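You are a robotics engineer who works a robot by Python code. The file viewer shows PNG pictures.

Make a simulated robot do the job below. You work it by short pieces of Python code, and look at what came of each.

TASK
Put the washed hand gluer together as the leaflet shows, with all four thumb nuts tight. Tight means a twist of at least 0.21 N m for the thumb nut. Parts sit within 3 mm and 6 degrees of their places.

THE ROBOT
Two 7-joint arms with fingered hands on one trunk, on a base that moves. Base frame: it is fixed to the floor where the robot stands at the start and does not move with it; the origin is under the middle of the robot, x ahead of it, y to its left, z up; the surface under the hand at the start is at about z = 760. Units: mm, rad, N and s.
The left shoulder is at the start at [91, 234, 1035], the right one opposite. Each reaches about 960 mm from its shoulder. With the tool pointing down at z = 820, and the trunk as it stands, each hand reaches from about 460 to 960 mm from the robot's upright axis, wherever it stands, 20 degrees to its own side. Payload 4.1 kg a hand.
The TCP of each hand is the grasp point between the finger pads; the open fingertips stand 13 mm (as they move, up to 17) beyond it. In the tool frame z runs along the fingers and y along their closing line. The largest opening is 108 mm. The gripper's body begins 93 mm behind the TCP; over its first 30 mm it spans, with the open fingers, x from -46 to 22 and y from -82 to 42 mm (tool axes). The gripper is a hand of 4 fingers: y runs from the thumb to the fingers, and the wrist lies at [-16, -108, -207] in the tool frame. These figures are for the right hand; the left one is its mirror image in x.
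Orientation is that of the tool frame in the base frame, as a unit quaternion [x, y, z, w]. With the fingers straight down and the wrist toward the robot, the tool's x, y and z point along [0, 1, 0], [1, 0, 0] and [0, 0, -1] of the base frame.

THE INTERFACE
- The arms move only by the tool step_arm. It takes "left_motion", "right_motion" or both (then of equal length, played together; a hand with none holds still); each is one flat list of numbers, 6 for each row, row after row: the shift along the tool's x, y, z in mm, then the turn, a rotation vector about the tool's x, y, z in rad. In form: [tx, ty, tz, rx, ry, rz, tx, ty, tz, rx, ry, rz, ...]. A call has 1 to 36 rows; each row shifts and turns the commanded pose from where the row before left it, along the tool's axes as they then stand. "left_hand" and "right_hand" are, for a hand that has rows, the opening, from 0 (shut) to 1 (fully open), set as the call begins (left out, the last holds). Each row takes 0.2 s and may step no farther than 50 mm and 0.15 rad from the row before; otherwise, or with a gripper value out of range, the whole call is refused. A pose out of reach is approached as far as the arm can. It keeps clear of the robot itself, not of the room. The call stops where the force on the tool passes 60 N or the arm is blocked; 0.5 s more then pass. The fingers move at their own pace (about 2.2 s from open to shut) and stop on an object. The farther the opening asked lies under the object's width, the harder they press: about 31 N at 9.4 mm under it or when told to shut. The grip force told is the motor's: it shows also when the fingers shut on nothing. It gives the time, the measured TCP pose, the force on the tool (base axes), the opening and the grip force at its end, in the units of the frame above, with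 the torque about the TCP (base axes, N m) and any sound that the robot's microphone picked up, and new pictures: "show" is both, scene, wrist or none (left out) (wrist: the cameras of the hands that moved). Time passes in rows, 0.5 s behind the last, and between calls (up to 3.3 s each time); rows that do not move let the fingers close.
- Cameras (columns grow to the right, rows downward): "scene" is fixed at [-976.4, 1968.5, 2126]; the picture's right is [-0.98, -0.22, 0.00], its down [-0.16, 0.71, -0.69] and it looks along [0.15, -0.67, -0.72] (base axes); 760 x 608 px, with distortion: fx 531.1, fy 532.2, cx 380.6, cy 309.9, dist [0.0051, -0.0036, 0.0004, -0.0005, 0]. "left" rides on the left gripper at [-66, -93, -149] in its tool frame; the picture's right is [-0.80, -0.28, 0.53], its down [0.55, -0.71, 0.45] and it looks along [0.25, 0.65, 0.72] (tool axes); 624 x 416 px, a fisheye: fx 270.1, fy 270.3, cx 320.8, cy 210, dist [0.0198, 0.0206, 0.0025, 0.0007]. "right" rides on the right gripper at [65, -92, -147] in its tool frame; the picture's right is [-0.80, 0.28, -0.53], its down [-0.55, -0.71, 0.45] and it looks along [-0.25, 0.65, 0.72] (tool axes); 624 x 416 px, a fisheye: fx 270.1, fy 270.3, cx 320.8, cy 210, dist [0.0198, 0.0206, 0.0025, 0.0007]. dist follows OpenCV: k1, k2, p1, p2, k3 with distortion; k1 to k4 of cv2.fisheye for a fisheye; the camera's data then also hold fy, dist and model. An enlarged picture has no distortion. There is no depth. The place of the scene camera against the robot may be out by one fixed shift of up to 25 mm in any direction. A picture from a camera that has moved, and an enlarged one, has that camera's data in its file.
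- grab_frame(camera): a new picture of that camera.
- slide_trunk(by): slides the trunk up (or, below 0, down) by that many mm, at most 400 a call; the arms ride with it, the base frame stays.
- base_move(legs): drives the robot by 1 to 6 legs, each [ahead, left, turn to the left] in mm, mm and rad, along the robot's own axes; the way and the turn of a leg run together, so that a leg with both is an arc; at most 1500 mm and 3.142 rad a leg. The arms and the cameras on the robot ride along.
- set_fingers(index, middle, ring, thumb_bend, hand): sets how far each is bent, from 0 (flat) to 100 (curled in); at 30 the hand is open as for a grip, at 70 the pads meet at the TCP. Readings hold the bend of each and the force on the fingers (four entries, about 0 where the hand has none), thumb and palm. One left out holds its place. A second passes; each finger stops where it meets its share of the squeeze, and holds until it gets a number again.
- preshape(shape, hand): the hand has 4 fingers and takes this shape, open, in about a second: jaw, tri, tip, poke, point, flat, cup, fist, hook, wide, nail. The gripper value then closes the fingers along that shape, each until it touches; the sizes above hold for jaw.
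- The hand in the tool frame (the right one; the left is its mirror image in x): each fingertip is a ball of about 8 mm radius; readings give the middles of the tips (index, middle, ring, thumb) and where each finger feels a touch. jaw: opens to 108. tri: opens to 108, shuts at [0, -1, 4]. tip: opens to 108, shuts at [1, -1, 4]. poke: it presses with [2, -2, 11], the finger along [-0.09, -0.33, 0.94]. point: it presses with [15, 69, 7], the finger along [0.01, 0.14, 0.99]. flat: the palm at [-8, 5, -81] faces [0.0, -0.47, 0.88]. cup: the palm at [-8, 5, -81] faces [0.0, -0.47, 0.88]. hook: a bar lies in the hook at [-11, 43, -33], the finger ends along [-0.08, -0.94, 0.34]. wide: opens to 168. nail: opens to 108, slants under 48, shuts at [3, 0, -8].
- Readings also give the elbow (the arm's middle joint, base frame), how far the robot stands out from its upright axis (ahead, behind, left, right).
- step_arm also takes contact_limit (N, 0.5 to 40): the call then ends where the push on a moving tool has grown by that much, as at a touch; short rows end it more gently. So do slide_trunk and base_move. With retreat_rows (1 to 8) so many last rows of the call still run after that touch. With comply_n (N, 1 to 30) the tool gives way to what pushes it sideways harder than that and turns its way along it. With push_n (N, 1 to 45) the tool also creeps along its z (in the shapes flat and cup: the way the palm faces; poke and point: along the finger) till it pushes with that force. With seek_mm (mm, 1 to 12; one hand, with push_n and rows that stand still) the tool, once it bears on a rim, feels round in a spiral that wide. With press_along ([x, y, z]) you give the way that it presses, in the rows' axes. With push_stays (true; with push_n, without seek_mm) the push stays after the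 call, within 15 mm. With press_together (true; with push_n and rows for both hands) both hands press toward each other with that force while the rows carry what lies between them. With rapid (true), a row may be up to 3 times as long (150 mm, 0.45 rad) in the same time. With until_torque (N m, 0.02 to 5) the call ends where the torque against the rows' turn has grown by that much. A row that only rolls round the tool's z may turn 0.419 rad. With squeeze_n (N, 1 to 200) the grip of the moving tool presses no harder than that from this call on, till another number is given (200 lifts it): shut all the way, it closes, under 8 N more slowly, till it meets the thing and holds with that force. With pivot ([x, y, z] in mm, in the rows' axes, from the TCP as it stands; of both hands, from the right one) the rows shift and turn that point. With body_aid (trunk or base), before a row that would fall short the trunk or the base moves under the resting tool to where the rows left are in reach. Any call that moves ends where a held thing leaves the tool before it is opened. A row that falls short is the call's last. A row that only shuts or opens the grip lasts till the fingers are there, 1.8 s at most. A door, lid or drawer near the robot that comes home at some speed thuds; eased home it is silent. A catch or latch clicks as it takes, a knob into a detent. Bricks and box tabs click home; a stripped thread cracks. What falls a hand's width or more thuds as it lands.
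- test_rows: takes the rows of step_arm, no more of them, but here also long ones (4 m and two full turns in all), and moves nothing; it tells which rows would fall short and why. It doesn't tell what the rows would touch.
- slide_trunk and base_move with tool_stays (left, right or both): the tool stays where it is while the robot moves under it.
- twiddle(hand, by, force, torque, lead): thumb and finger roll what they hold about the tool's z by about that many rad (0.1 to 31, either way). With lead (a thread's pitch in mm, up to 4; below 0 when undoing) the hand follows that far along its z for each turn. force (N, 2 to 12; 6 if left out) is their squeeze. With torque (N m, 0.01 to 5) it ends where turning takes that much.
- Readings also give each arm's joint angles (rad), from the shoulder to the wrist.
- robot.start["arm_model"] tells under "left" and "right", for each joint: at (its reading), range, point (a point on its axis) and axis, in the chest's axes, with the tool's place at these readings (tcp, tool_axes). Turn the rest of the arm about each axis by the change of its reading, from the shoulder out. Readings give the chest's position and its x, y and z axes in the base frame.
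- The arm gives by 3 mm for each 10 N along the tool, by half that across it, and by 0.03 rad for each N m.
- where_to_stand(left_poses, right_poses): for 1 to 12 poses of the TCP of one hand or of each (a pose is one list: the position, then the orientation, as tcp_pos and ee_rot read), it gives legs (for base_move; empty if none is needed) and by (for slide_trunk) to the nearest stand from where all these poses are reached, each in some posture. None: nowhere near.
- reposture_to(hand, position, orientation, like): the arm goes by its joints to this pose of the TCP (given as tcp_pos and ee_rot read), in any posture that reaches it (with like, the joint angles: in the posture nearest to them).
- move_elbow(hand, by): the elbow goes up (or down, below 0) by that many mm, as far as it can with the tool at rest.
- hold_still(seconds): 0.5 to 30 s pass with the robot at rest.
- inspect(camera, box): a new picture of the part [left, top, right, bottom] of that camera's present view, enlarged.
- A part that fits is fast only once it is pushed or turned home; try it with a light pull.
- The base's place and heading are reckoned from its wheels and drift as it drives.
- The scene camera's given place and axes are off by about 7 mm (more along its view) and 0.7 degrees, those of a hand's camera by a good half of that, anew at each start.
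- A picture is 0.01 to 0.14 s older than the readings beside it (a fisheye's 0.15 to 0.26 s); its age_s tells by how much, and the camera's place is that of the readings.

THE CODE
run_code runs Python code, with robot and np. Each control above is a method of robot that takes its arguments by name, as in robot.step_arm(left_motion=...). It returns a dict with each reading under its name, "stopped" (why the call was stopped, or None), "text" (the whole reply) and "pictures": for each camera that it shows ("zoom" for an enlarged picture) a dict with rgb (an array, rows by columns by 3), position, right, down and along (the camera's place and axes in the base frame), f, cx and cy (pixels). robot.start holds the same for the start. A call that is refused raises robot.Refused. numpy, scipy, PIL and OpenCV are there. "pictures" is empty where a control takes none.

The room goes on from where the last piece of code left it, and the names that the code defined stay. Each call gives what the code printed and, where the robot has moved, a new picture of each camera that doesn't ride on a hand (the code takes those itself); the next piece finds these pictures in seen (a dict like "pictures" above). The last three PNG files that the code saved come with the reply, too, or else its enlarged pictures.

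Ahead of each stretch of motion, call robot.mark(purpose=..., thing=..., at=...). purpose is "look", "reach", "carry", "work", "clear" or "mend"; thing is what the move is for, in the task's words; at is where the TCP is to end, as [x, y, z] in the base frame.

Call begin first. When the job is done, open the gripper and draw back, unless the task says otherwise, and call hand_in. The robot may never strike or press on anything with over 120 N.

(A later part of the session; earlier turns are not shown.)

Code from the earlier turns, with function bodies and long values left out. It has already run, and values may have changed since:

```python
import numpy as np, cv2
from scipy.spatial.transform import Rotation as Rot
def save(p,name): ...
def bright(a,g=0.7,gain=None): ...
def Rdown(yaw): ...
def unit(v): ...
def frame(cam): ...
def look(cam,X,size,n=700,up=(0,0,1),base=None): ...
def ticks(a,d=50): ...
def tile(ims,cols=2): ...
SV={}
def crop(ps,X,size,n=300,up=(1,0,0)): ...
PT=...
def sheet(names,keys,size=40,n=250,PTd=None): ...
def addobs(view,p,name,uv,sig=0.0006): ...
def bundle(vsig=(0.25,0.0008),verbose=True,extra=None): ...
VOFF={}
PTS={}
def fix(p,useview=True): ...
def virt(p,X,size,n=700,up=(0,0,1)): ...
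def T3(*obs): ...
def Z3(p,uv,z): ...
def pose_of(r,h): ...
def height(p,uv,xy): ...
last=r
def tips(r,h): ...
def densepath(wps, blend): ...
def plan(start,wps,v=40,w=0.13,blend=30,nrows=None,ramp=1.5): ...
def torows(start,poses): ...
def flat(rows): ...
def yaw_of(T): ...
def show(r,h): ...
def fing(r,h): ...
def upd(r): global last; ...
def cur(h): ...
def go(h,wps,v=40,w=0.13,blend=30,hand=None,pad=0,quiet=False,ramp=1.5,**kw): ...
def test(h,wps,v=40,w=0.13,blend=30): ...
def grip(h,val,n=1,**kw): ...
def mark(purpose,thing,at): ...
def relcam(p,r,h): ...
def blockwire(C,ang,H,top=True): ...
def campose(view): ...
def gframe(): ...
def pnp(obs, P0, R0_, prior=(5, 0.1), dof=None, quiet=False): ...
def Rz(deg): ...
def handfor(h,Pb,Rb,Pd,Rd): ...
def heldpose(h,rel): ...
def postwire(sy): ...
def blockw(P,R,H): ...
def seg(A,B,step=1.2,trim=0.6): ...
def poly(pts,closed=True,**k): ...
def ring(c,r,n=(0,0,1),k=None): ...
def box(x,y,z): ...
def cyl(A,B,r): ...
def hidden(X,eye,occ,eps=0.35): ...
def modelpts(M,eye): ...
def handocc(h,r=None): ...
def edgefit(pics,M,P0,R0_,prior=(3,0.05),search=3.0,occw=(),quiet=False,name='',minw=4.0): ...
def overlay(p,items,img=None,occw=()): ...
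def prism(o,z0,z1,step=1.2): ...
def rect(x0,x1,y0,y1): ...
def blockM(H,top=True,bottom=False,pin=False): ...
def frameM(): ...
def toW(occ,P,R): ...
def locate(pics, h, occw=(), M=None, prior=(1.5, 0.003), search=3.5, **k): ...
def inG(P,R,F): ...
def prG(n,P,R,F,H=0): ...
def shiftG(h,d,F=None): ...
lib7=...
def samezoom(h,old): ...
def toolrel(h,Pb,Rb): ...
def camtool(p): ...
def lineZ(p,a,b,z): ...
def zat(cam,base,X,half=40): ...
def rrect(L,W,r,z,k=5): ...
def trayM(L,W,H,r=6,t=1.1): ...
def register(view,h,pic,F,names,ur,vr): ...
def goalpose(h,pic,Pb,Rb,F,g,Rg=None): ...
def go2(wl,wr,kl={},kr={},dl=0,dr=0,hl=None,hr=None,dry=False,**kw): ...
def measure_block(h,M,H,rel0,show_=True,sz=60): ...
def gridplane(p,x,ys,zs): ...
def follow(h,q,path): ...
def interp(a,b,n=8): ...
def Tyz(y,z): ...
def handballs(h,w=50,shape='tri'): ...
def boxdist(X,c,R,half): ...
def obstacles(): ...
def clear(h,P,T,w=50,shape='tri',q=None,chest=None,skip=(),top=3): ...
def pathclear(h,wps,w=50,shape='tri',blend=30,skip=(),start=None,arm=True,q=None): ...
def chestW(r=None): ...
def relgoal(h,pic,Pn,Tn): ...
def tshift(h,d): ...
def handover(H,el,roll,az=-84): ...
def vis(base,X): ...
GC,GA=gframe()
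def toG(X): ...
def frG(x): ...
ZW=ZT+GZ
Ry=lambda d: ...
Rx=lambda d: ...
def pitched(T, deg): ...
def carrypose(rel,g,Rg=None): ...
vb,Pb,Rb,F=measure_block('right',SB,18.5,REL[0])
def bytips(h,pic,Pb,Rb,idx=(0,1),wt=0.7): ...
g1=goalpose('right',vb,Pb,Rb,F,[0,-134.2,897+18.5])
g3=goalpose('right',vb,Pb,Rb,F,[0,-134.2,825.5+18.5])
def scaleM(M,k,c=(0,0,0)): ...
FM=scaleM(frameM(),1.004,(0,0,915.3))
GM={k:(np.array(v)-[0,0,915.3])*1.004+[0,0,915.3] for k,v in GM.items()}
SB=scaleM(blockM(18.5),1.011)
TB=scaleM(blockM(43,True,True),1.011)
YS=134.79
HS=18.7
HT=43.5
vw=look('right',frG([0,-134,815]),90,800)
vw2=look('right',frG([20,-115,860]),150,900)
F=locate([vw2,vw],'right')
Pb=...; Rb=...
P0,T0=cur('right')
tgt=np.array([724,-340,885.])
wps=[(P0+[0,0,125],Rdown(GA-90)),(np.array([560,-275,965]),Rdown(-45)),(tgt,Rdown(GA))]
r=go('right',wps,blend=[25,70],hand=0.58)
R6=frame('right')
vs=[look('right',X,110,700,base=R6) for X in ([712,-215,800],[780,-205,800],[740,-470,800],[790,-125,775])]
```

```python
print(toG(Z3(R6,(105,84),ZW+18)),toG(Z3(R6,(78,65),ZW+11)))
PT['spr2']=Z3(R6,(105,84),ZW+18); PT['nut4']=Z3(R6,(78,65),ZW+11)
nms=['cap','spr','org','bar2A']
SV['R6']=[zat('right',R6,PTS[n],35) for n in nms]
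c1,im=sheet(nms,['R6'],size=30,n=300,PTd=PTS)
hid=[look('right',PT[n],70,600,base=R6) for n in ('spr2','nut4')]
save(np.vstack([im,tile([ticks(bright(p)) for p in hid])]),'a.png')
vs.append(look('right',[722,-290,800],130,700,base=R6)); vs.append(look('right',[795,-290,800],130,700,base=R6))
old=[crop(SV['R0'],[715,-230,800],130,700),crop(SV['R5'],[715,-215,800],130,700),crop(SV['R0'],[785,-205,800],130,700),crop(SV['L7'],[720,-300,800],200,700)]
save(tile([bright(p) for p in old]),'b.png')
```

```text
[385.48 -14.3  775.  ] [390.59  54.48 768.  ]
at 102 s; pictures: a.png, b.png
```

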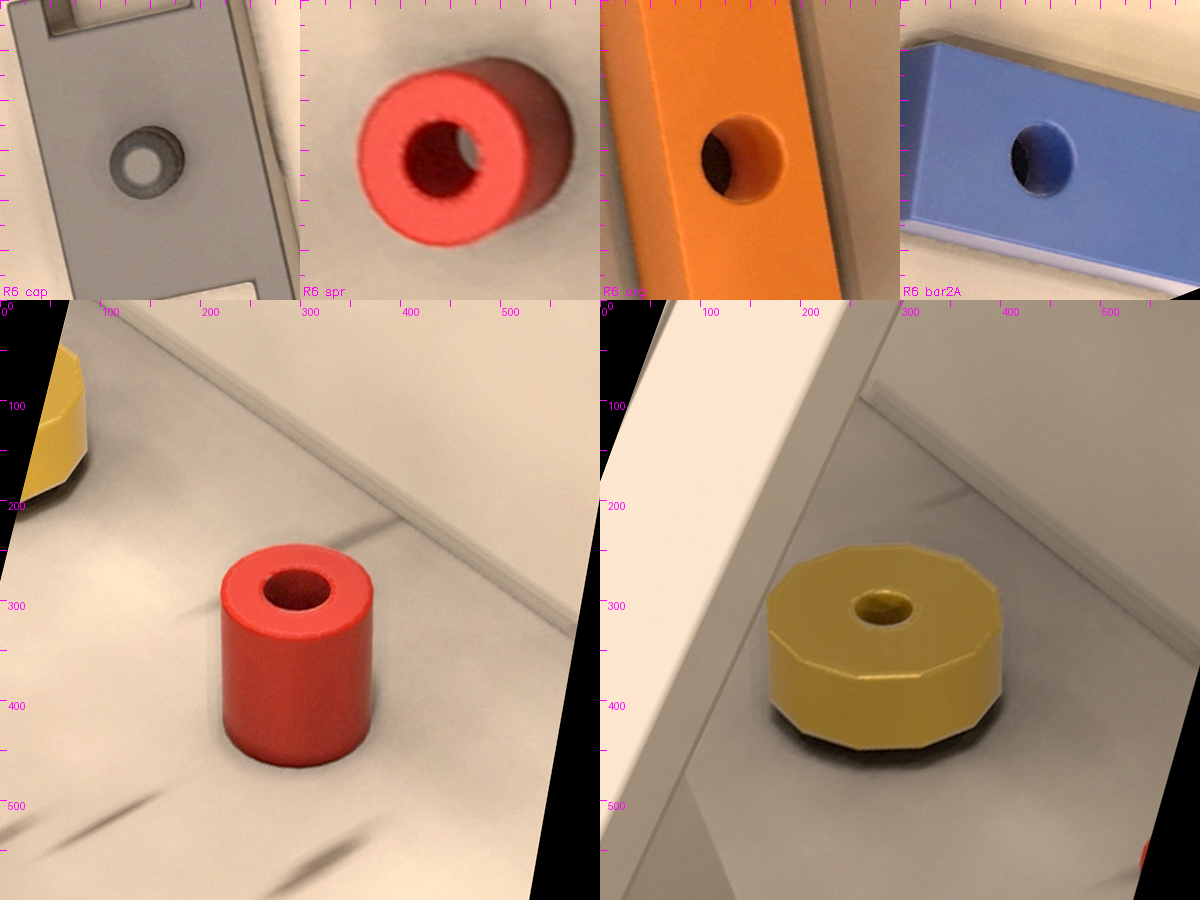

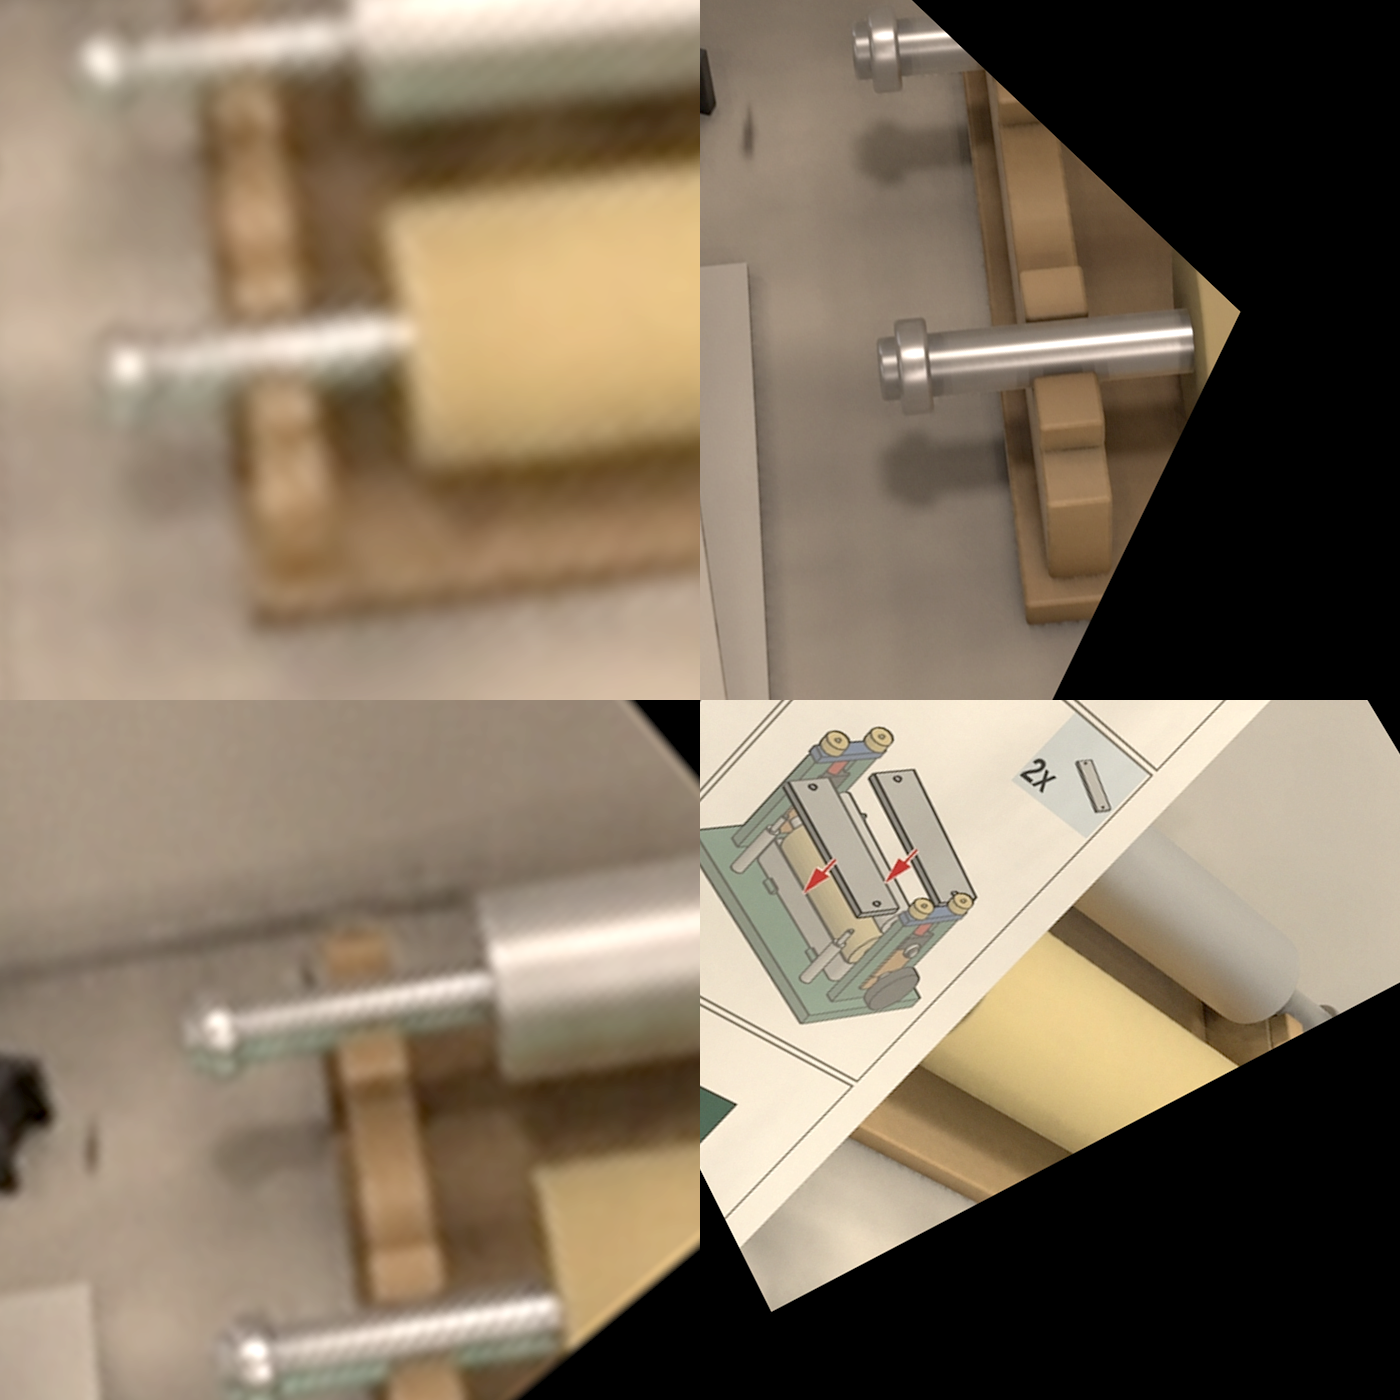

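```python
for nm,uv in {'cap':(142,167),'spr':(143,159),'org':(144,159),'bar2A':(143,159)}.items(): addobs('R6',c1[('R6',nm)],nm,uv,0.0005)
addobs('R6',vs[0],'ycol',(216,266),0.001); addobs('R5',old[1],'ycol',(215,366),0.001); PTS['ycol']=np.array([711,-189,803.])
addobs('R6',vs[1],'scol',(245,247),0.001); addobs('R5',old[1],'scol',(187,53),0.001); PTS['scol']=np.array([780,-183,803.])
bundle(vsig=(1.0,0.002),verbose=False); print(VOFF['R6'],toG(PTS['ycol']),toG(PTS['scol']),GC,gframe())
def rollerM(r,knob,Lh=99.8):
    S=[cyl((0,-Lh,0),(0,Lh,0),r)]; E=[ring((0,s*Lh,0),r-0.3,(0,1,0)) for s in (1,-1)]
    for s in (1,-1):
        S+=[cyl((0,s*Lh,0),(0,s*148.4,0),6),cyl((0,s*148.4,0),(0,s*154.2,0),8.8)]
        E+=[ring((0,s*148.4,0),8.5,(0,1,0)),ring((0,s*154.2,0),8.5,(0,1,0)),ring((0,s*157.5,0),5.7,(0,1,0))]
    if knob:
        S+=[cyl((0,-156,0),(0,-163.5,0),11.5),cyl((0,-163.5,0),(0,-179,0),29)]; E+=[ring((0,-163.5,0),28.7,(0,1,0)),ring((0,-179,0),28.7,(0,1,0))]
    return dict(e=np.vstack(E),occ=S,sil=S,step=2)
RG=Rz(GA)
for rr in (24.6,25,25.4):
    YM=rollerM(rr,True); Py,Ry_=edgefit([vs[0],vs[4],vs[2],old[1]],YM,PTS['ycol']-RG[:,1]*151.3,RG,prior=(2,[0.004,0.001,0.02]),search=2,occw=handocc('right')); print(toG(Py))
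for rr in (17.6,18,18.4):
    SM=rollerM(rr,False); Ps,Rs_=edgefit([vs[1],vs[5],old[1],old[3]],SM,PTS['scol']-RG[:,1]*151.3,RG,prior=(2,[0.004,0.001,0.02]),search=2,occw=handocc('right')); print(toG(Ps))
save(tile([overlay(p,[(YM,Py,Ry_),(SM,Ps,Rs_)],occw=handocc('right')) for p in (vs[0],vs[1],vs[2],vs[4],vs[5],old[1])],3),'a.png')
```

```text
[ 0.24 -0.22  0.67 -0.    0.   -0.  ] [ 273.53 -183.06  796.05] [ 354.05 -183.13  795.52] [419.64 -37.07 920.23] (array([419.58, -37.05, 920.27]), np.float64(6.132794645091607))
 shift [ 0.03  0.39 -0.69] sd [0.05 0.03 0.09] turn deg [0.29 0.   0.11] sd [0.04 0.06 0.02] inl 408/921
[ 273.6  -333.97  795.36]
 shift [ 0.14  0.37 -0.98] sd [0.04 0.03 0.09] turn deg [0.22 0.   0.07] sd [0.04 0.06 0.02] inl 543/924
[ 273.71 -334.01  795.07]
 shift [ 0.52  0.39 -1.29] sd [0.05 0.03 0.09] turn deg [ 0.08  0.   -0.04] sd [0.04 0.06 0.02] inl 448/927
[ 274.1  -334.02  794.76]
 shift [0.12 0.29 0.08] sd [0.08 0.04 0.1 ] turn deg [0.21 0.   0.21] sd [0.06 0.06 0.05] inl 321/1028
[ 354.2  -334.15  795.6 ]
 shift [ 0.64  0.36 -0.22] sd [0.07 0.04 0.09] turn deg [0.06 0.   0.19] sd [0.05 0.06 0.04] inl 464/1030
[ 354.72 -334.14  795.3 ]
 shift [ 1.06  0.38 -0.4 ] sd [0.07 0.04 0.09] turn deg [0.14 0.   0.25] sd [0.05 0.06 0.04] inl 305/1035
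[ 355.15 -334.16  795.12]
at 102 s; pictures: none, as the robot has not moved
```

```python
YM=rollerM(25,True); SM=rollerM(18,False)
Py,Ry_=edgefit([vs[0],vs[4],vs[2],old[1]],YM,PTS['ycol']-RG[:,1]*151.3,RG,prior=(2,[0.004,0.001,0.02]),search=2,occw=handocc('right'))
Ps,Rs_=edgefit([vs[1],vs[5],old[1],old[3]],SM,PTS['scol']-RG[:,1]*151.3,RG,prior=(2,[0.004,0.001,0.02]),search=2,occw=handocc('right'))
mark('reach','upper bearing block',[382.5,239,797])
r=upd(robot.preshape(shape='jaw',hand='left')); fing(r,'left')
vt=look('left',[382.5,239,790],90,800)
TL,RTL=edgefit(vt,TB,[382.2,239.3,ZW+HT],Rz(44.4),prior=(2,0.01),search=4,depth=2,occw=handocc('left')); print(TL)
save(overlay(vt,[(TB,TL,RTL)],occw=handocc('left')),'a.png')
```

```text
shift [ 0.14  0.37 -0.98] sd [0.04 0.03 0.09] turn deg [0.22 0.   0.07] sd [0.04 0.06 0.02] inl 543/924
 shift [ 0.64  0.36 -0.22] sd [0.07 0.04 0.09] turn deg [0.06 0.   0.19] sd [0.05 0.06 0.04] inl 464/1030
   tips [[-7.5, 61.4, 3.7], [11.9, 52.8, 4.4], [28.9, 54.2, 1.8], [6.7, -60.9, 1.9]] ff [0.0, 0.0, 0.0, 0.0, 0.1, 0.1] bend [31.0, 36.0, 36.0, 31.0] q [1.99, 0.979, -2.121, 1.656, -1.127, 1.702, -0.136]
 shift [-2.05  2.72 -0.4 ] sd [0.15 0.05 0.29] turn deg [-0.25 -0.77  0.34] sd [0.09 0.14 0.1 ] inl 481/657
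[380.15 242.02 804.63]
at 103 s; pictures: scene, a.png
```

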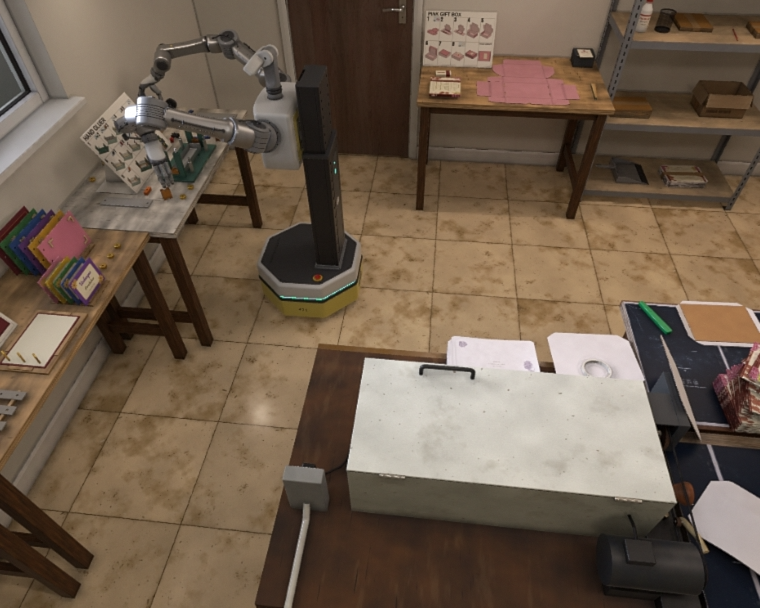

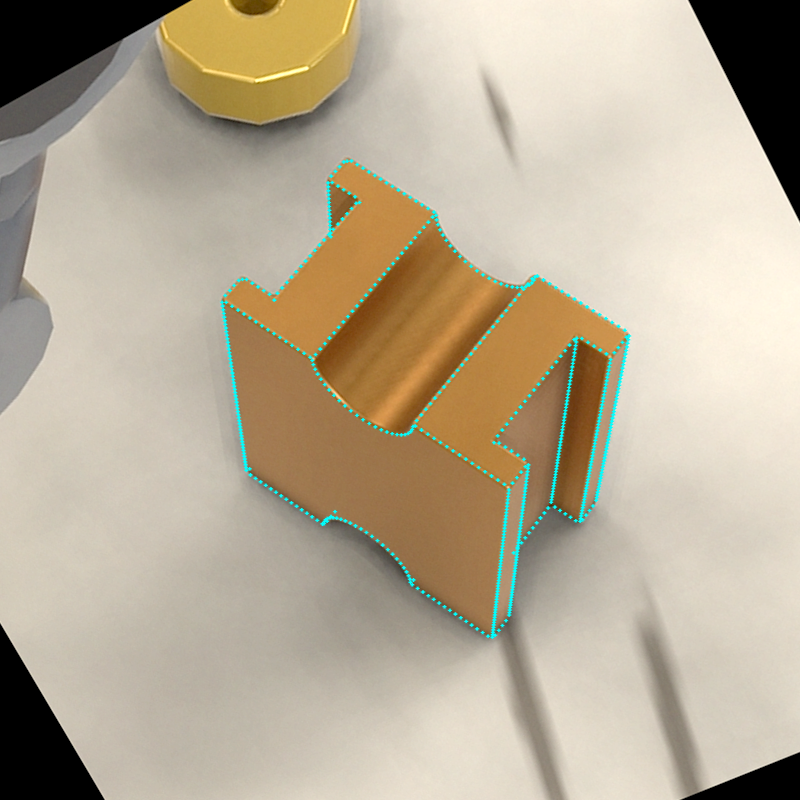

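```python
aT=np.degrees(np.arctan2(RTL[1,0],RTL[0,0])); Tg=pitched(Rdown(aT+90),2.0)
gl=relgoal('left',vt,TL+Tg@[0.3,0,9.5],Tg)
Tr=Rdown(GA); gr=relgoal('right',vs[0],Py+RG@[0,-5,2.5],Tr)
pathclear('left',[gl],w=45,shape='jaw'); pathclear('right',[gr],w=70,shape='jaw')
mark('reach','glue roller',gr[0])
r=go2([(gl[0]+[0,0,30],gl[1]),gl],[(gr[0]+[0,0,40],gr[1]),gr],dict(v=14,blend=12),dict(v=16,blend=15),hl=0.42,hr=0.64); fing(r,'left'); fing(r,'right')
vt=look('left',TL-[0,0,15],90,700)
TL,RTL=edgefit(vt,TB,TL,RTL,prior=(2,0.01),search=4,depth=2,occw=handocc('left')); P,T=camtool(vt); print('tall in tool',T.T@(TL-P),Rot.from_matrix(T.T@RTL).as_euler('xyz',degrees=True))
R7=frame('right'); vy=[look('right',Py+RG@[0,y,0],120,700,base=R7) for y in (125,45,-140)]
Py2,Ry2=edgefit(vy,YM,Py,Ry_,prior=(2,[0.006,0.001,0.01]),search=4,depth=2,occw=handocc('right')); P,T=camtool(vy[0]); print('roller in tool',T.T@(Py2-P),T.T@Ry2[:,1])
save(tile([overlay(vt,[(TB,TL,RTL)],occw=handocc('left'))]+[overlay(p,[(YM,Py2,Ry2)],occw=handocc('right')) for p in vy]),'a.png')
```

```text
clearance [(18.9, 'table', 30, [382.0, 241.0, 794.0]), (34.6, 'stud+1+1', 51, [382.0, 241.0, 794.0]), (39.9, 'post+1+1', 50, [382.0, 241.0, 794.0]), (49.3, 'post-1+1', 50, [382.0, 241.0, 794.0])] margin 0.29 err 0.0
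clearance [(27.1, 'table', 0, [728.0, -344.0, 802.0]), (84.5, 'wall', 26, [728.0, -344.0, 802.0]), (109.9, 'leaflet', 53, [728.0, -344.0, 802.0]), (173.7, 'post+1-1', 53, [728.0, -344.0, 802.0])] margin 0.20 err 0.0
t 106.0 left P [381.1 241.3 794.9] yaw 134.56 z-axis [-0.023, 0.025, -0.999] w 45.5 grip 0.0 F [-0.3, 0.1, 0.2] M [0.01, -0.02, -0.04] | stopped: None
   > left joints allow a turn about the tool's z of: [2.618, -3.142]
   > right joints allow a turn about the tool's z of: [1.745, 0.0]
   rows 7 err [-1.1   0.36  0.47] [ 3.8 -1.7 -1.2]
t 106.0 right P [ 726.5 -344.5  801.6] yaw 6.16 z-axis [-0.001, 0.001, -1.0] w 67.0 grip 0.0 F [-0.3, 0.1, 0.9] M [0.05, 0.0, 0.04] | stopped: None
   > left joints allow a turn about the tool's z of: [2.618, -3.142]
   > right joints allow a turn about the tool's z of: [1.745, 0.0]
   rows 7 err [-1.05 -0.21 -0.56] [ 1.6  1.9 -3.1]
   tips [[-8.1, 30.5, 5.4], [10.0, 30.2, 4.2], [27.1, 31.3, 0.1], [3.3, -30.8, 2.7]] ff [0.0, 0.1, 0.1, 0.1, 0.0, 0.0] bend [53.0, 53.0, 53.0, 52.0] q [1.878, 0.915, -2.138, 1.63, -1.178, 1.63, -0.098]
   tips [[9.2, 41.8, 4.0], [-9.8, 42.2, 4.7], [-26.6, 42.3, -0.7], [-3.8, -42.0, 3.1]] ff [0.0, 0.0, 0.0, 0.0, 0.0, 0.0] bend [45.0, 45.0, 45.0, 46.0] q [1.562, 1.07, -1.773, 1.082, -1.408, 0.681, -2.77]
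 shift [ 1.88 -0.74  0.27] sd [0.27 0.09 0.36] turn deg [-0.15 -0.17  0.41] sd [0.11 0.18 0.14] inl 355/498
tall in tool [-0.43 -0.36 -9.13] [176.98   0.32 179.26]
 shift [ 0.88 -1.77 -0.93] sd [0.05 0.06 0.08] turn deg [-0.23 -0.   -0.  ] sd [0.04 0.06 0.03] inl 430/557
roller in tool [3.63 2.27 2.47] [1. 0. 0.]
at 106 s; pictures: scene, a.png
```

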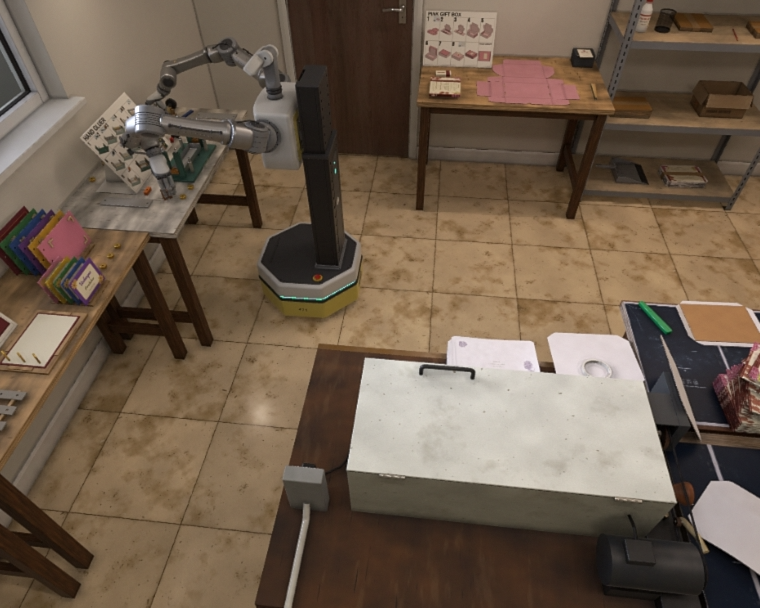

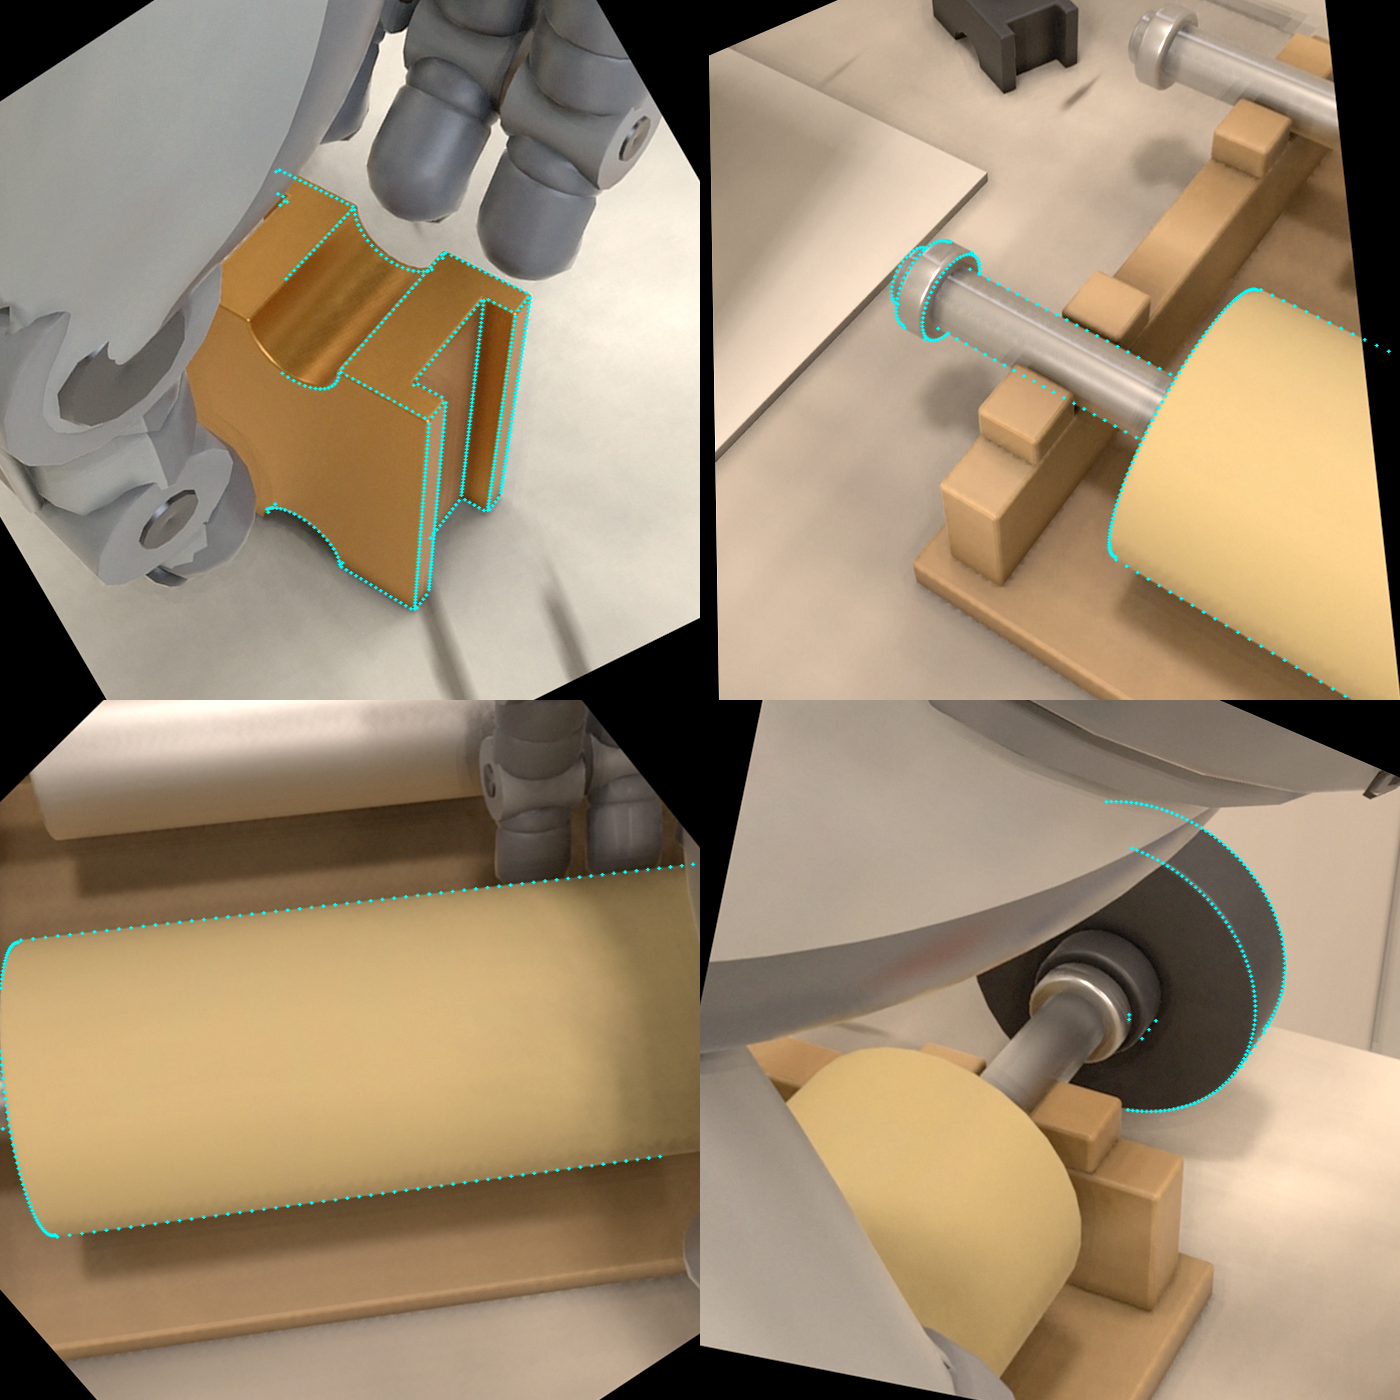

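```python
r=grip('left',0,squeeze_n=20)
r=upd(robot.set_fingers(ring=40,hand='left')); fing(r,'left')
vt=look('left',TL-[0,0,15],90,700)
TL,RTL=edgefit(vt,TB,TL,RTL,prior=(2,0.03),search=3,depth=2,occw=handocc('left')); P,T=camtool(vt); RELL=(T.T@(TL-P),T.T@RTL); print('tall in tool',RELL[0],Rot.from_matrix(RELL[1]).as_euler('xyz',degrees=True))
r=upd(robot.step_arm(right_motion=[0,2,1.5,0,0,0]+[0]*6*6,right_hand=0,squeeze_n=200)); show(r,'right'); fing(r,'right')
mark('carry','glue roller',frG([0,-4,813]))
r=go('right',[shiftG('right',[0,0,22])],v=8,pad=3); fing(r,'right'); print(r.get('right_mean force'))
R7=frame('right'); vy=[look('right',Py2+RG@[0,y,22],120,700,base=R7) for y in (125,45,-140)]
Py3,Ry3=edgefit(vy,YM,Py2+[0,0,21],Ry2,prior=(2,[0.03,0.001,0.02]),search=4,depth=2,occw=handocc('right')); P,T=camtool(vy[0]); print('roller in tool',T.T@(Py3-P),np.round(T.T@Ry3[:,1],3).tolist())
save(tile([overlay(vt,[(TB,TL,RTL)],occw=handocc('left'))]+[overlay(p,[(YM,Py3,Ry3)],occw=handocc('right')) for p in vy]),'a.png')
```

```text
t 107.5 left P [381.1 241.4 795.3] yaw 134.56 z-axis [-0.023, 0.025, -0.999] w 14.6 grip 19.7 F [0.7, -1.6, 0.8] M [0.02, 0.02, 0.01] | stopped: None
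   > left joints allow a turn about the tool's z of: [2.618, -3.142]
   tips [[-9.0, 13.0, 5.1], [10.3, 14.2, 3.8], [26.4, 10.7, 0.7], [0.6, -20.2, 3.9]] ff [5.5, 2.0, 0.0, 0.0, 8.4, 0.0] bend [64.0, 64.0, 69.0, 64.0] q [1.878, 0.916, -2.138, 1.63, -1.178, 1.63, -0.098]
   tips [[-8.7, 14.4, 5.2], [9.5, 15.5, 3.9], [27.4, 31.3, 1.5], [1.0, -17.8, 2.2]] ff [10.9, 7.0, 0.0, 0.0, 18.8, 0.0] bend [63.0, 64.0, 52.0, 63.0] q [1.88, 0.916, -2.138, 1.63, -1.178, 1.63, -0.098]
 shift [-1.19 -1.48  1.72] sd [0.33 0.12 0.44] turn deg [-0.57 -0.01 -0.71] sd [0.11 0.22 0.17] inl 368/464
tall in tool [ -0.84  -1.12 -11.45] [ 176.56   -0.2  -179.94]
t 110.4 right P [ 727.3 -343.5  799.6] yaw 6.32 z-axis [-0.002, 0.004, -1.0] w 39.9 grip 31.1 F [0.1, -0.1, -0.6] M [0.03, 0.0, 0.0] | stopped: None
   > right joints allow a turn about the tool's z of: [1.745, 0.0]
   tips [[8.2, 28.9, 4.2], [-8.9, 29.3, 4.6], [-27.2, 29.9, 0.4], [-1.4, -30.4, 3.2]] ff [16.1, 9.3, 4.2, 0.1, 28.4, 0.0] bend [54.0, 54.0, 54.0, 55.0] q [1.557, 1.066, -1.77, 1.073, -1.405, 0.679, -2.777]
t 113.2 right P [ 728.  -343.5  823.3] yaw 6.32 z-axis [-0.004, 0.004, -1.0] w 38.4 grip 31.4 F [0.0, 0.3, -9.9] M [0.11, 0.02, 0.0] | stopped: None
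   > right joints allow a turn about the tool's z of: [1.745, 0.0]
   rows 8 err [0.7 0.  1.7] [-0.2  2.8  0. ]
   tips [[8.8, 30.2, 3.6], [-9.2, 30.2, 4.9], [-27.0, 29.8, 1.2], [-1.4, -30.4, 3.2]] ff [16.0, 9.0, 4.2, 0.0, 28.9, 0.0] bend [54.0, 53.0, 53.0, 55.0] q [1.587, 1.08, -1.758, 1.08, -1.4, 0.719, -2.784]
[0.13, -0.06, -9.46]
 shift [1.68 3.18 0.11] sd [0.1  0.09 0.18] turn deg [ 0.49  0.   -0.37] sd [0.09 0.06 0.05] inl 192/518
roller in tool [4.39 2.25 3.64] [1.0, 0.006, -0.007]
at 113 s; pictures: scene, a.png
```

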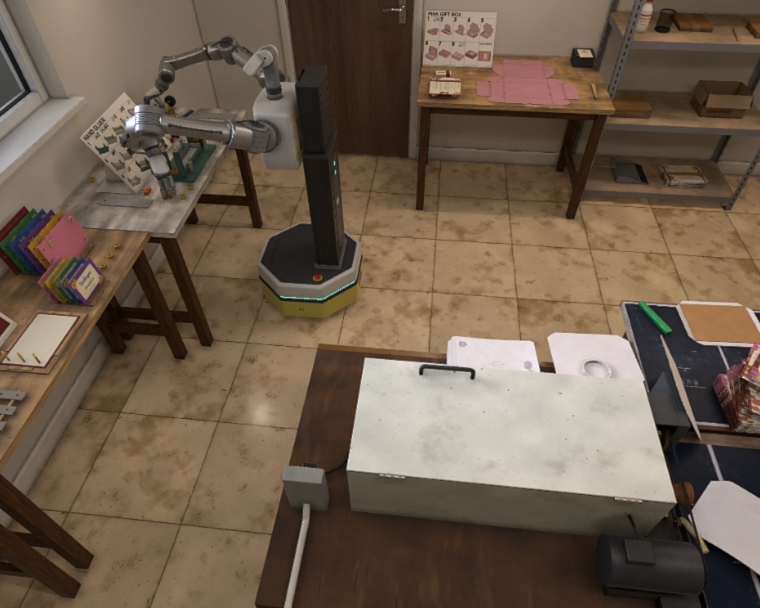

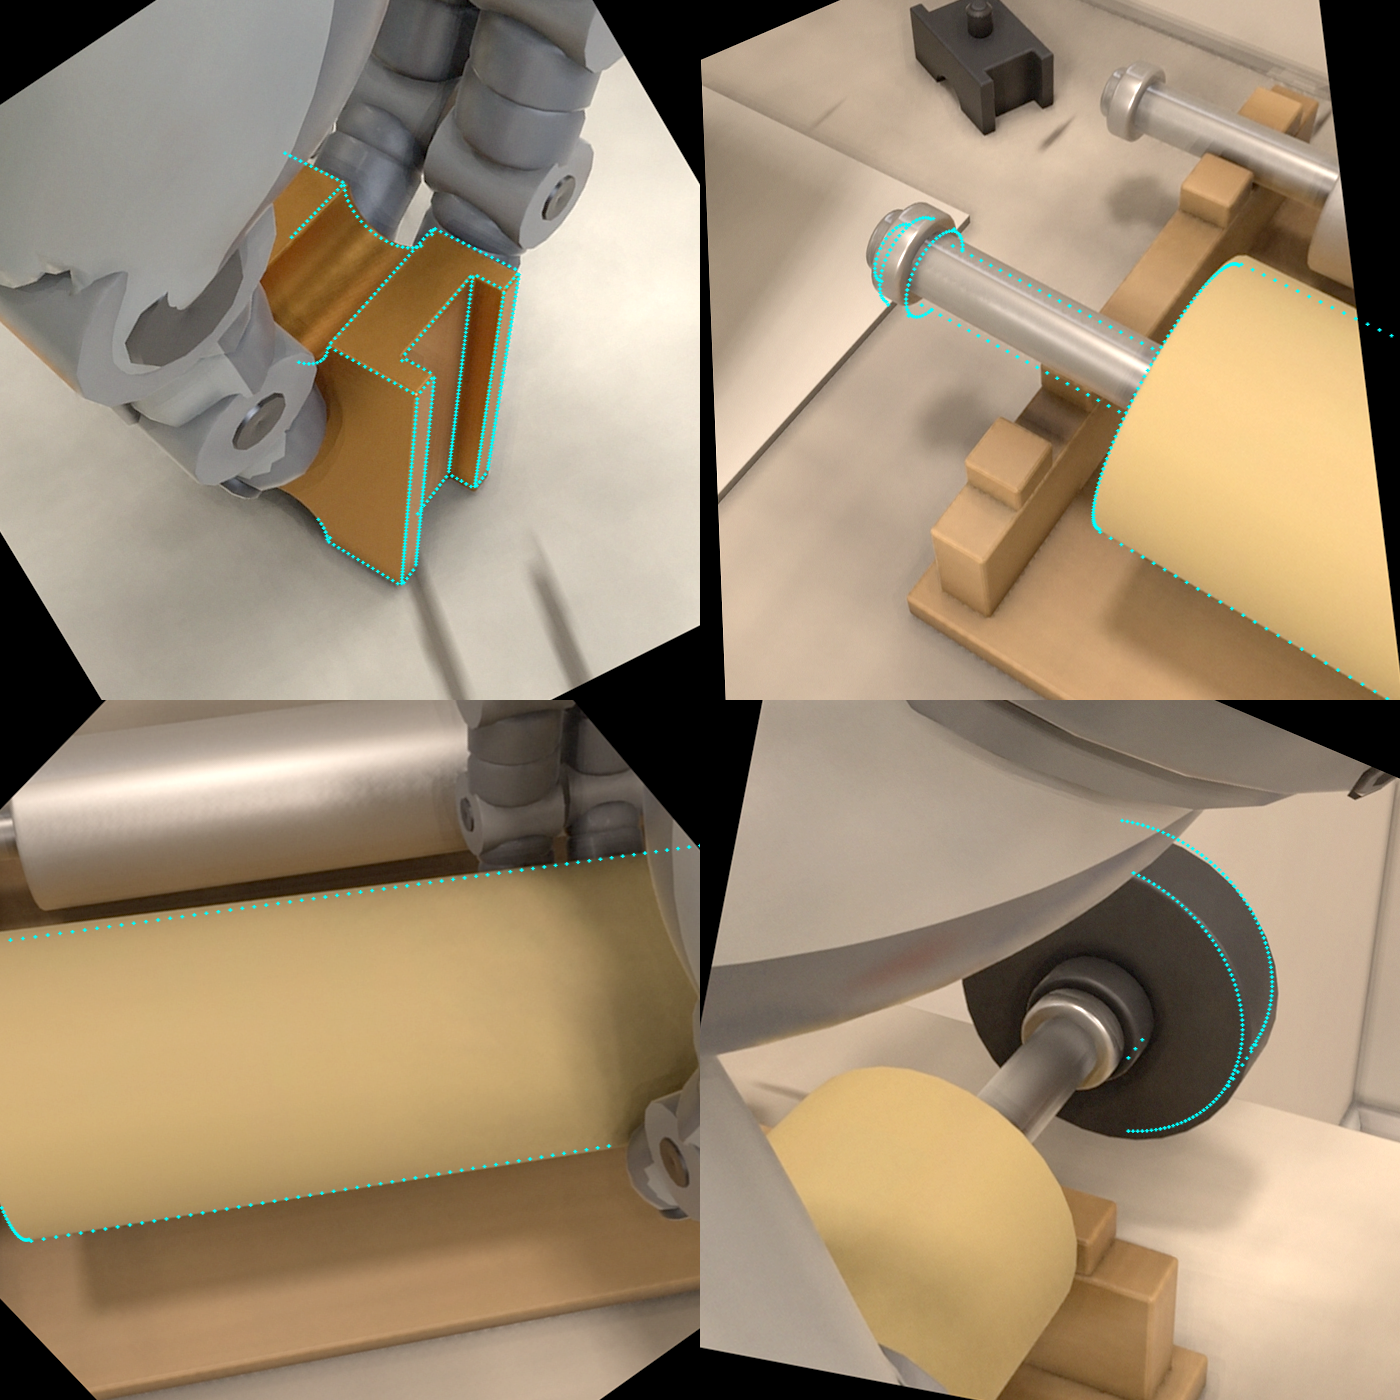

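```python
lib7=lib7.replace("    if not quiet: print(name,'shift'","    FIT['inl']=int((np.abs(r0)<0.2).sum()); FIT['n']=ntot\n    if not quiet: print(name,'shift'")
src=lib7[lib7.index('def edgefit'):lib7.index('def overlay')]; FIT={}; exec(src); open('lib7.py','w').write(lib7)
def multifit(pics,M,starts,**k):
    best=None
    for P0,R0_ in starts:
        P,R=edgefit(pics,M,P0,R0_,quiet=True,**k)
        if best is None or FIT['inl']>best[0]: best=(FIT['inl'],FIT['n'],P,R)
    print('best inliers %d/%d'%best[:2]); return best[2],best[3]
def fitroller(M,h,pics,rel,tilts=(0,0.8,1.6,2.4),yaws=(0,)):
    P,T=camtool(pics[0]); R0_=np.stack([T[:,1],T[:,0],-T[:,2]],1)
    Pq,Rq=multifit(pics,M,[(P+T@np.array(rel),R0_@Rx(t)@Rz(y)) for t in tilts for y in yaws],prior=(2,[0.02,0.02,0.02]),search=2.5,depth=1,occw=handocc(h))
    print('roller in tool',T.T@(Pq-P),np.round(T.T@Rq[:,1],3).tolist())
    y=Rq[:,1]; x=unit(np.cross(y,[0,0,1])); return Pq,np.stack([x,y,np.cross(x,y)],1)
Py3,Ry3=fitroller(YM,'right',vy,[3.8,0.3,2.5])
save(tile([overlay(p,[(YM,Py3,Ry3)],occw=handocc('right')) for p in vy],3),'a.png')
```

```text
best inliers 391/508
roller in tool [3.62 0.66 1.3 ] [0.999, 0.002, -0.033]
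at 113 s; pictures: none, as the robot has not moved
```

```python
P,T=camtool(vy[0]); RELY=(T.T@(Py3-P),T.T@Ry3)
g=carrypose(RELY,[0,0,842],Rx(-0.7)); P0,T0=cur('right')
wr=[(P0+[0,0,60],T0),(frG([150,-320,975]),g[1]),(np.r_[g[0][:2],985],g[1]),(np.r_[g[0][:2],900],g[1]),g]
br=[30,70,35,10]
gl=carrypose(RELL,[0,275,985]); P1,T1=cur('left')
wl=[(P1+[0,0,70],T1),gl]
pathclear('right',wr,w=50,shape='jaw',blend=br); pathclear('left',wl,w=22,shape='jaw',blend=40)
Pd,Rd=densepath([cur('right')]+wr,br); m=[]
for p_,r_ in zip(Pd[::3],Rd.as_matrix()[::3]):
    c=p_+r_@RELY[0]; ax=r_@RELY[1][:,1]; X=np.array([c+ax*y for y in (-172,-150,-125,-100,-50,0,50,100,125,155)]); rad=np.array([29,9,6,25,25,25,25,25,6,9])
    for n_,(cc,R_,hf) in obstacles().items(): m.append((round(float((boxdist(X,cc,R_,hf)-rad).min()),1),n_,np.round(toG(c)).tolist()))
print(sorted(m)[:3],[x for x in sorted(m) if x[1].startswith('stud')][:2],[x for x in sorted(m) if x[1]=='leaflet'][:1])
go2(wl,wr,dict(v=25,blend=40,ramp=2.5),dict(v=33,blend=br,ramp=3),dry=True)
```

```text
clearance [(48.0, 'table', 20, [728.0, -344.0, 823.0]), (50.1, 'stud+1-1', 30, [495.0, -164.0, 983.0]), (51.4, 'pin+1-1', 20, [419.0, -41.0, 848.0]), (57.5, 'base', 0, [419.0, -41.0, 848.0])] margin 0.20 err 0.0
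clearance [(20.3, 'table', 30, [380.0, 241.0, 796.0]), (34.9, 'stud+1+1', 51, [380.0, 241.0, 796.0]), (40.4, 'post+1+1', 50, [380.0, 241.0, 796.0]), (48.7, 'post-1+1', 50, [380.0, 241.0, 796.0])] margin 0.17 err 0.0
[(5.2, 'post+1-1', [-0.0, -0.0, 842.0]), (5.2, 'post+1-1', [-0.0, -0.0, 846.0]), (5.2, 'post+1-1', [-0.0, -0.0, 851.0])] [(14.9, 'stud+1-1', [-0.0, -0.0, 891.0]), (14.9, 'stud+1-1', [0.0, -0.0, 893.0])] [(12.3, 'leaflet', [224.0, -327.0, 916.0])]
24 every row is in reach
left fingertips at the last pose, as now bent (base frame): [[396.0, 256.0, 974.0], [377.0, 255.0, 974.0], [359.0, 270.0, 977.0], [391.0, 223.0, 974.0]]
right fingertips at the last pose, as now bent (base frame): [[449.0, -29.0, 842.0], [451.0, -47.0, 841.0], [453.0, -65.0, 846.0], [391.0, -46.0, 843.0]]
at 113 s; pictures: scene
```

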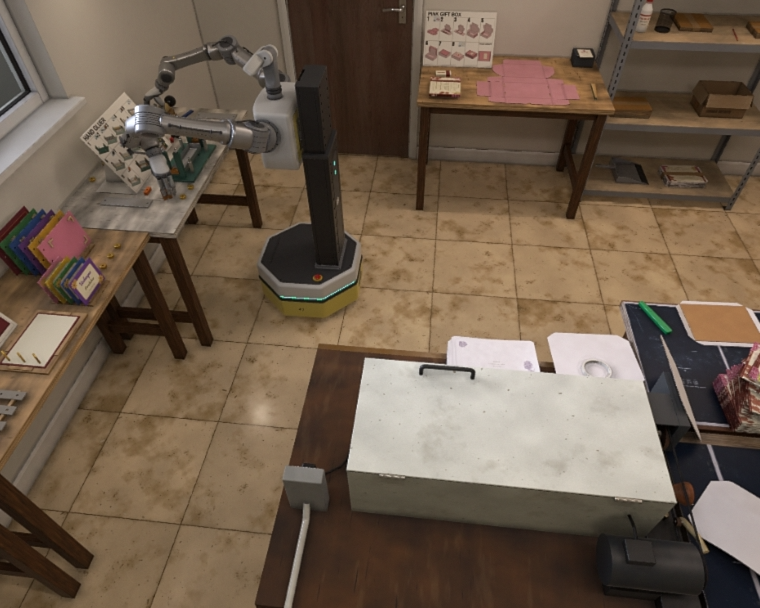

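```python
wr=[(P0+RG@[0,-8,60],T0),(frG([140,-345,975]),g[1]),(np.r_[g[0][:2],985],g[1]),(np.r_[g[0][:2],900],g[1]),g]
r=go2(wl,wr,dict(v=25,blend=40,ramp=2.5),dict(v=33,blend=br,ramp=3)); fing(r,'right'); fing(r,'left')
def measure_roller(M,rel,z,tilts):
    b=frame('right'); vy=[look('right',frG([0,y,z]),120,700,base=b) for y in (115,45,-140)]; vw=look('right',frG([0,135,880]),110,700,base=b)
    Pq,Rq=fitroller(M,'right',vy,rel,tilts=tilts)
    F=locate([vw,vy[0],vy[2]],'right',occw=toW(M['occ'],Pq,Rq))
    prG('roller',Pq,Rq,F); p,R_=inG(Pq,Rq,F); print('ends',p+R_[:,1]*135,p-R_[:,1]*135)
    save(tile([overlay(p_,[(FM,)+F,(M,Pq,Rq)],occw=handocc('right')) for p_ in vy+[vw]]),'a.png')
    return vy,Pq,Rq,F
vy,Pq,Rq,F=measure_roller(YM,RELY[0],842,(1.5,2.3,3.1,3.9,4.7))
```

```text
t 119.5 left P [388.6 241.9 976.1] yaw 96.65 z-axis [-0.005, 0.054, -0.999] w 19.3 grip 18.5 F [0.0, -0.2, -2.0] M [-0.05, 0.01, 0.0] | stopped: None
   > left joints allow a turn about the tool's z of: [2.094, -4.014]
   > right joints allow a turn about the tool's z of: [5.411, -1.047]
   rows 25 err [-0.67  3.83 -2.07] [-6.3  1.8  8.2]
t 119.5 right P [419.7 -42.2 844.1] yaw 6.00 z-axis [0.003, -0.048, -0.999] w 37.9 grip 31.5 F [-0.4, 0.3, -9.5] M [0.11, 0.01, 0.01] | stopped: None
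   > left joints allow a turn about the tool's z of: [2.094, -4.014]
   > right joints allow a turn about the tool's z of: [5.411, -1.047]
   rows 25 err [ 0.33 -1.53 -3.9 ] [-2.8  0.2 -4. ]
   tips [[9.5, 29.2, 4.3], [-10.3, 29.7, 5.4], [-27.6, 29.4, 0.1], [-1.4, -30.4, 3.2]] ff [16.6, 8.9, 3.6, 0.0, 29.0, 0.0] bend [54.0, 53.0, 54.0, 55.0] q [2.039, 0.693, -1.782, 1.979, -1.866, 1.192, -1.344]
   tips [[-8.9, 16.0, 6.4], [10.2, 16.2, 4.9], [26.7, 32.4, 1.5], [0.0, -16.7, 3.0]] ff [10.7, 7.5, 0.0, 0.1, 18.0, 0.0] bend [63.0, 63.0, 51.0, 63.0] q [2.22, 1.065, -2.023, 1.778, -1.381, 1.819, -0.695]
best inliers 107/554
roller in tool [1.73 1.53 0.54] [0.996, 0.004, -0.084]
frame shift [-0.86 -1.47 -0.82] sd [0.03 0.05 0.07] turn deg [0.1  0.05 0.12] sd [0.04 0.04 0.02] inl 673/1252
roller in G [  1.9   -1.48 841.83] foot [  1.9   -1.48 841.83] rotvec deg [ 1.93 -0.05 -0.48]
ends [  3.03 133.44 846.38] [   0.78 -136.4   837.27]
at 119 s; pictures: scene, a.png
```

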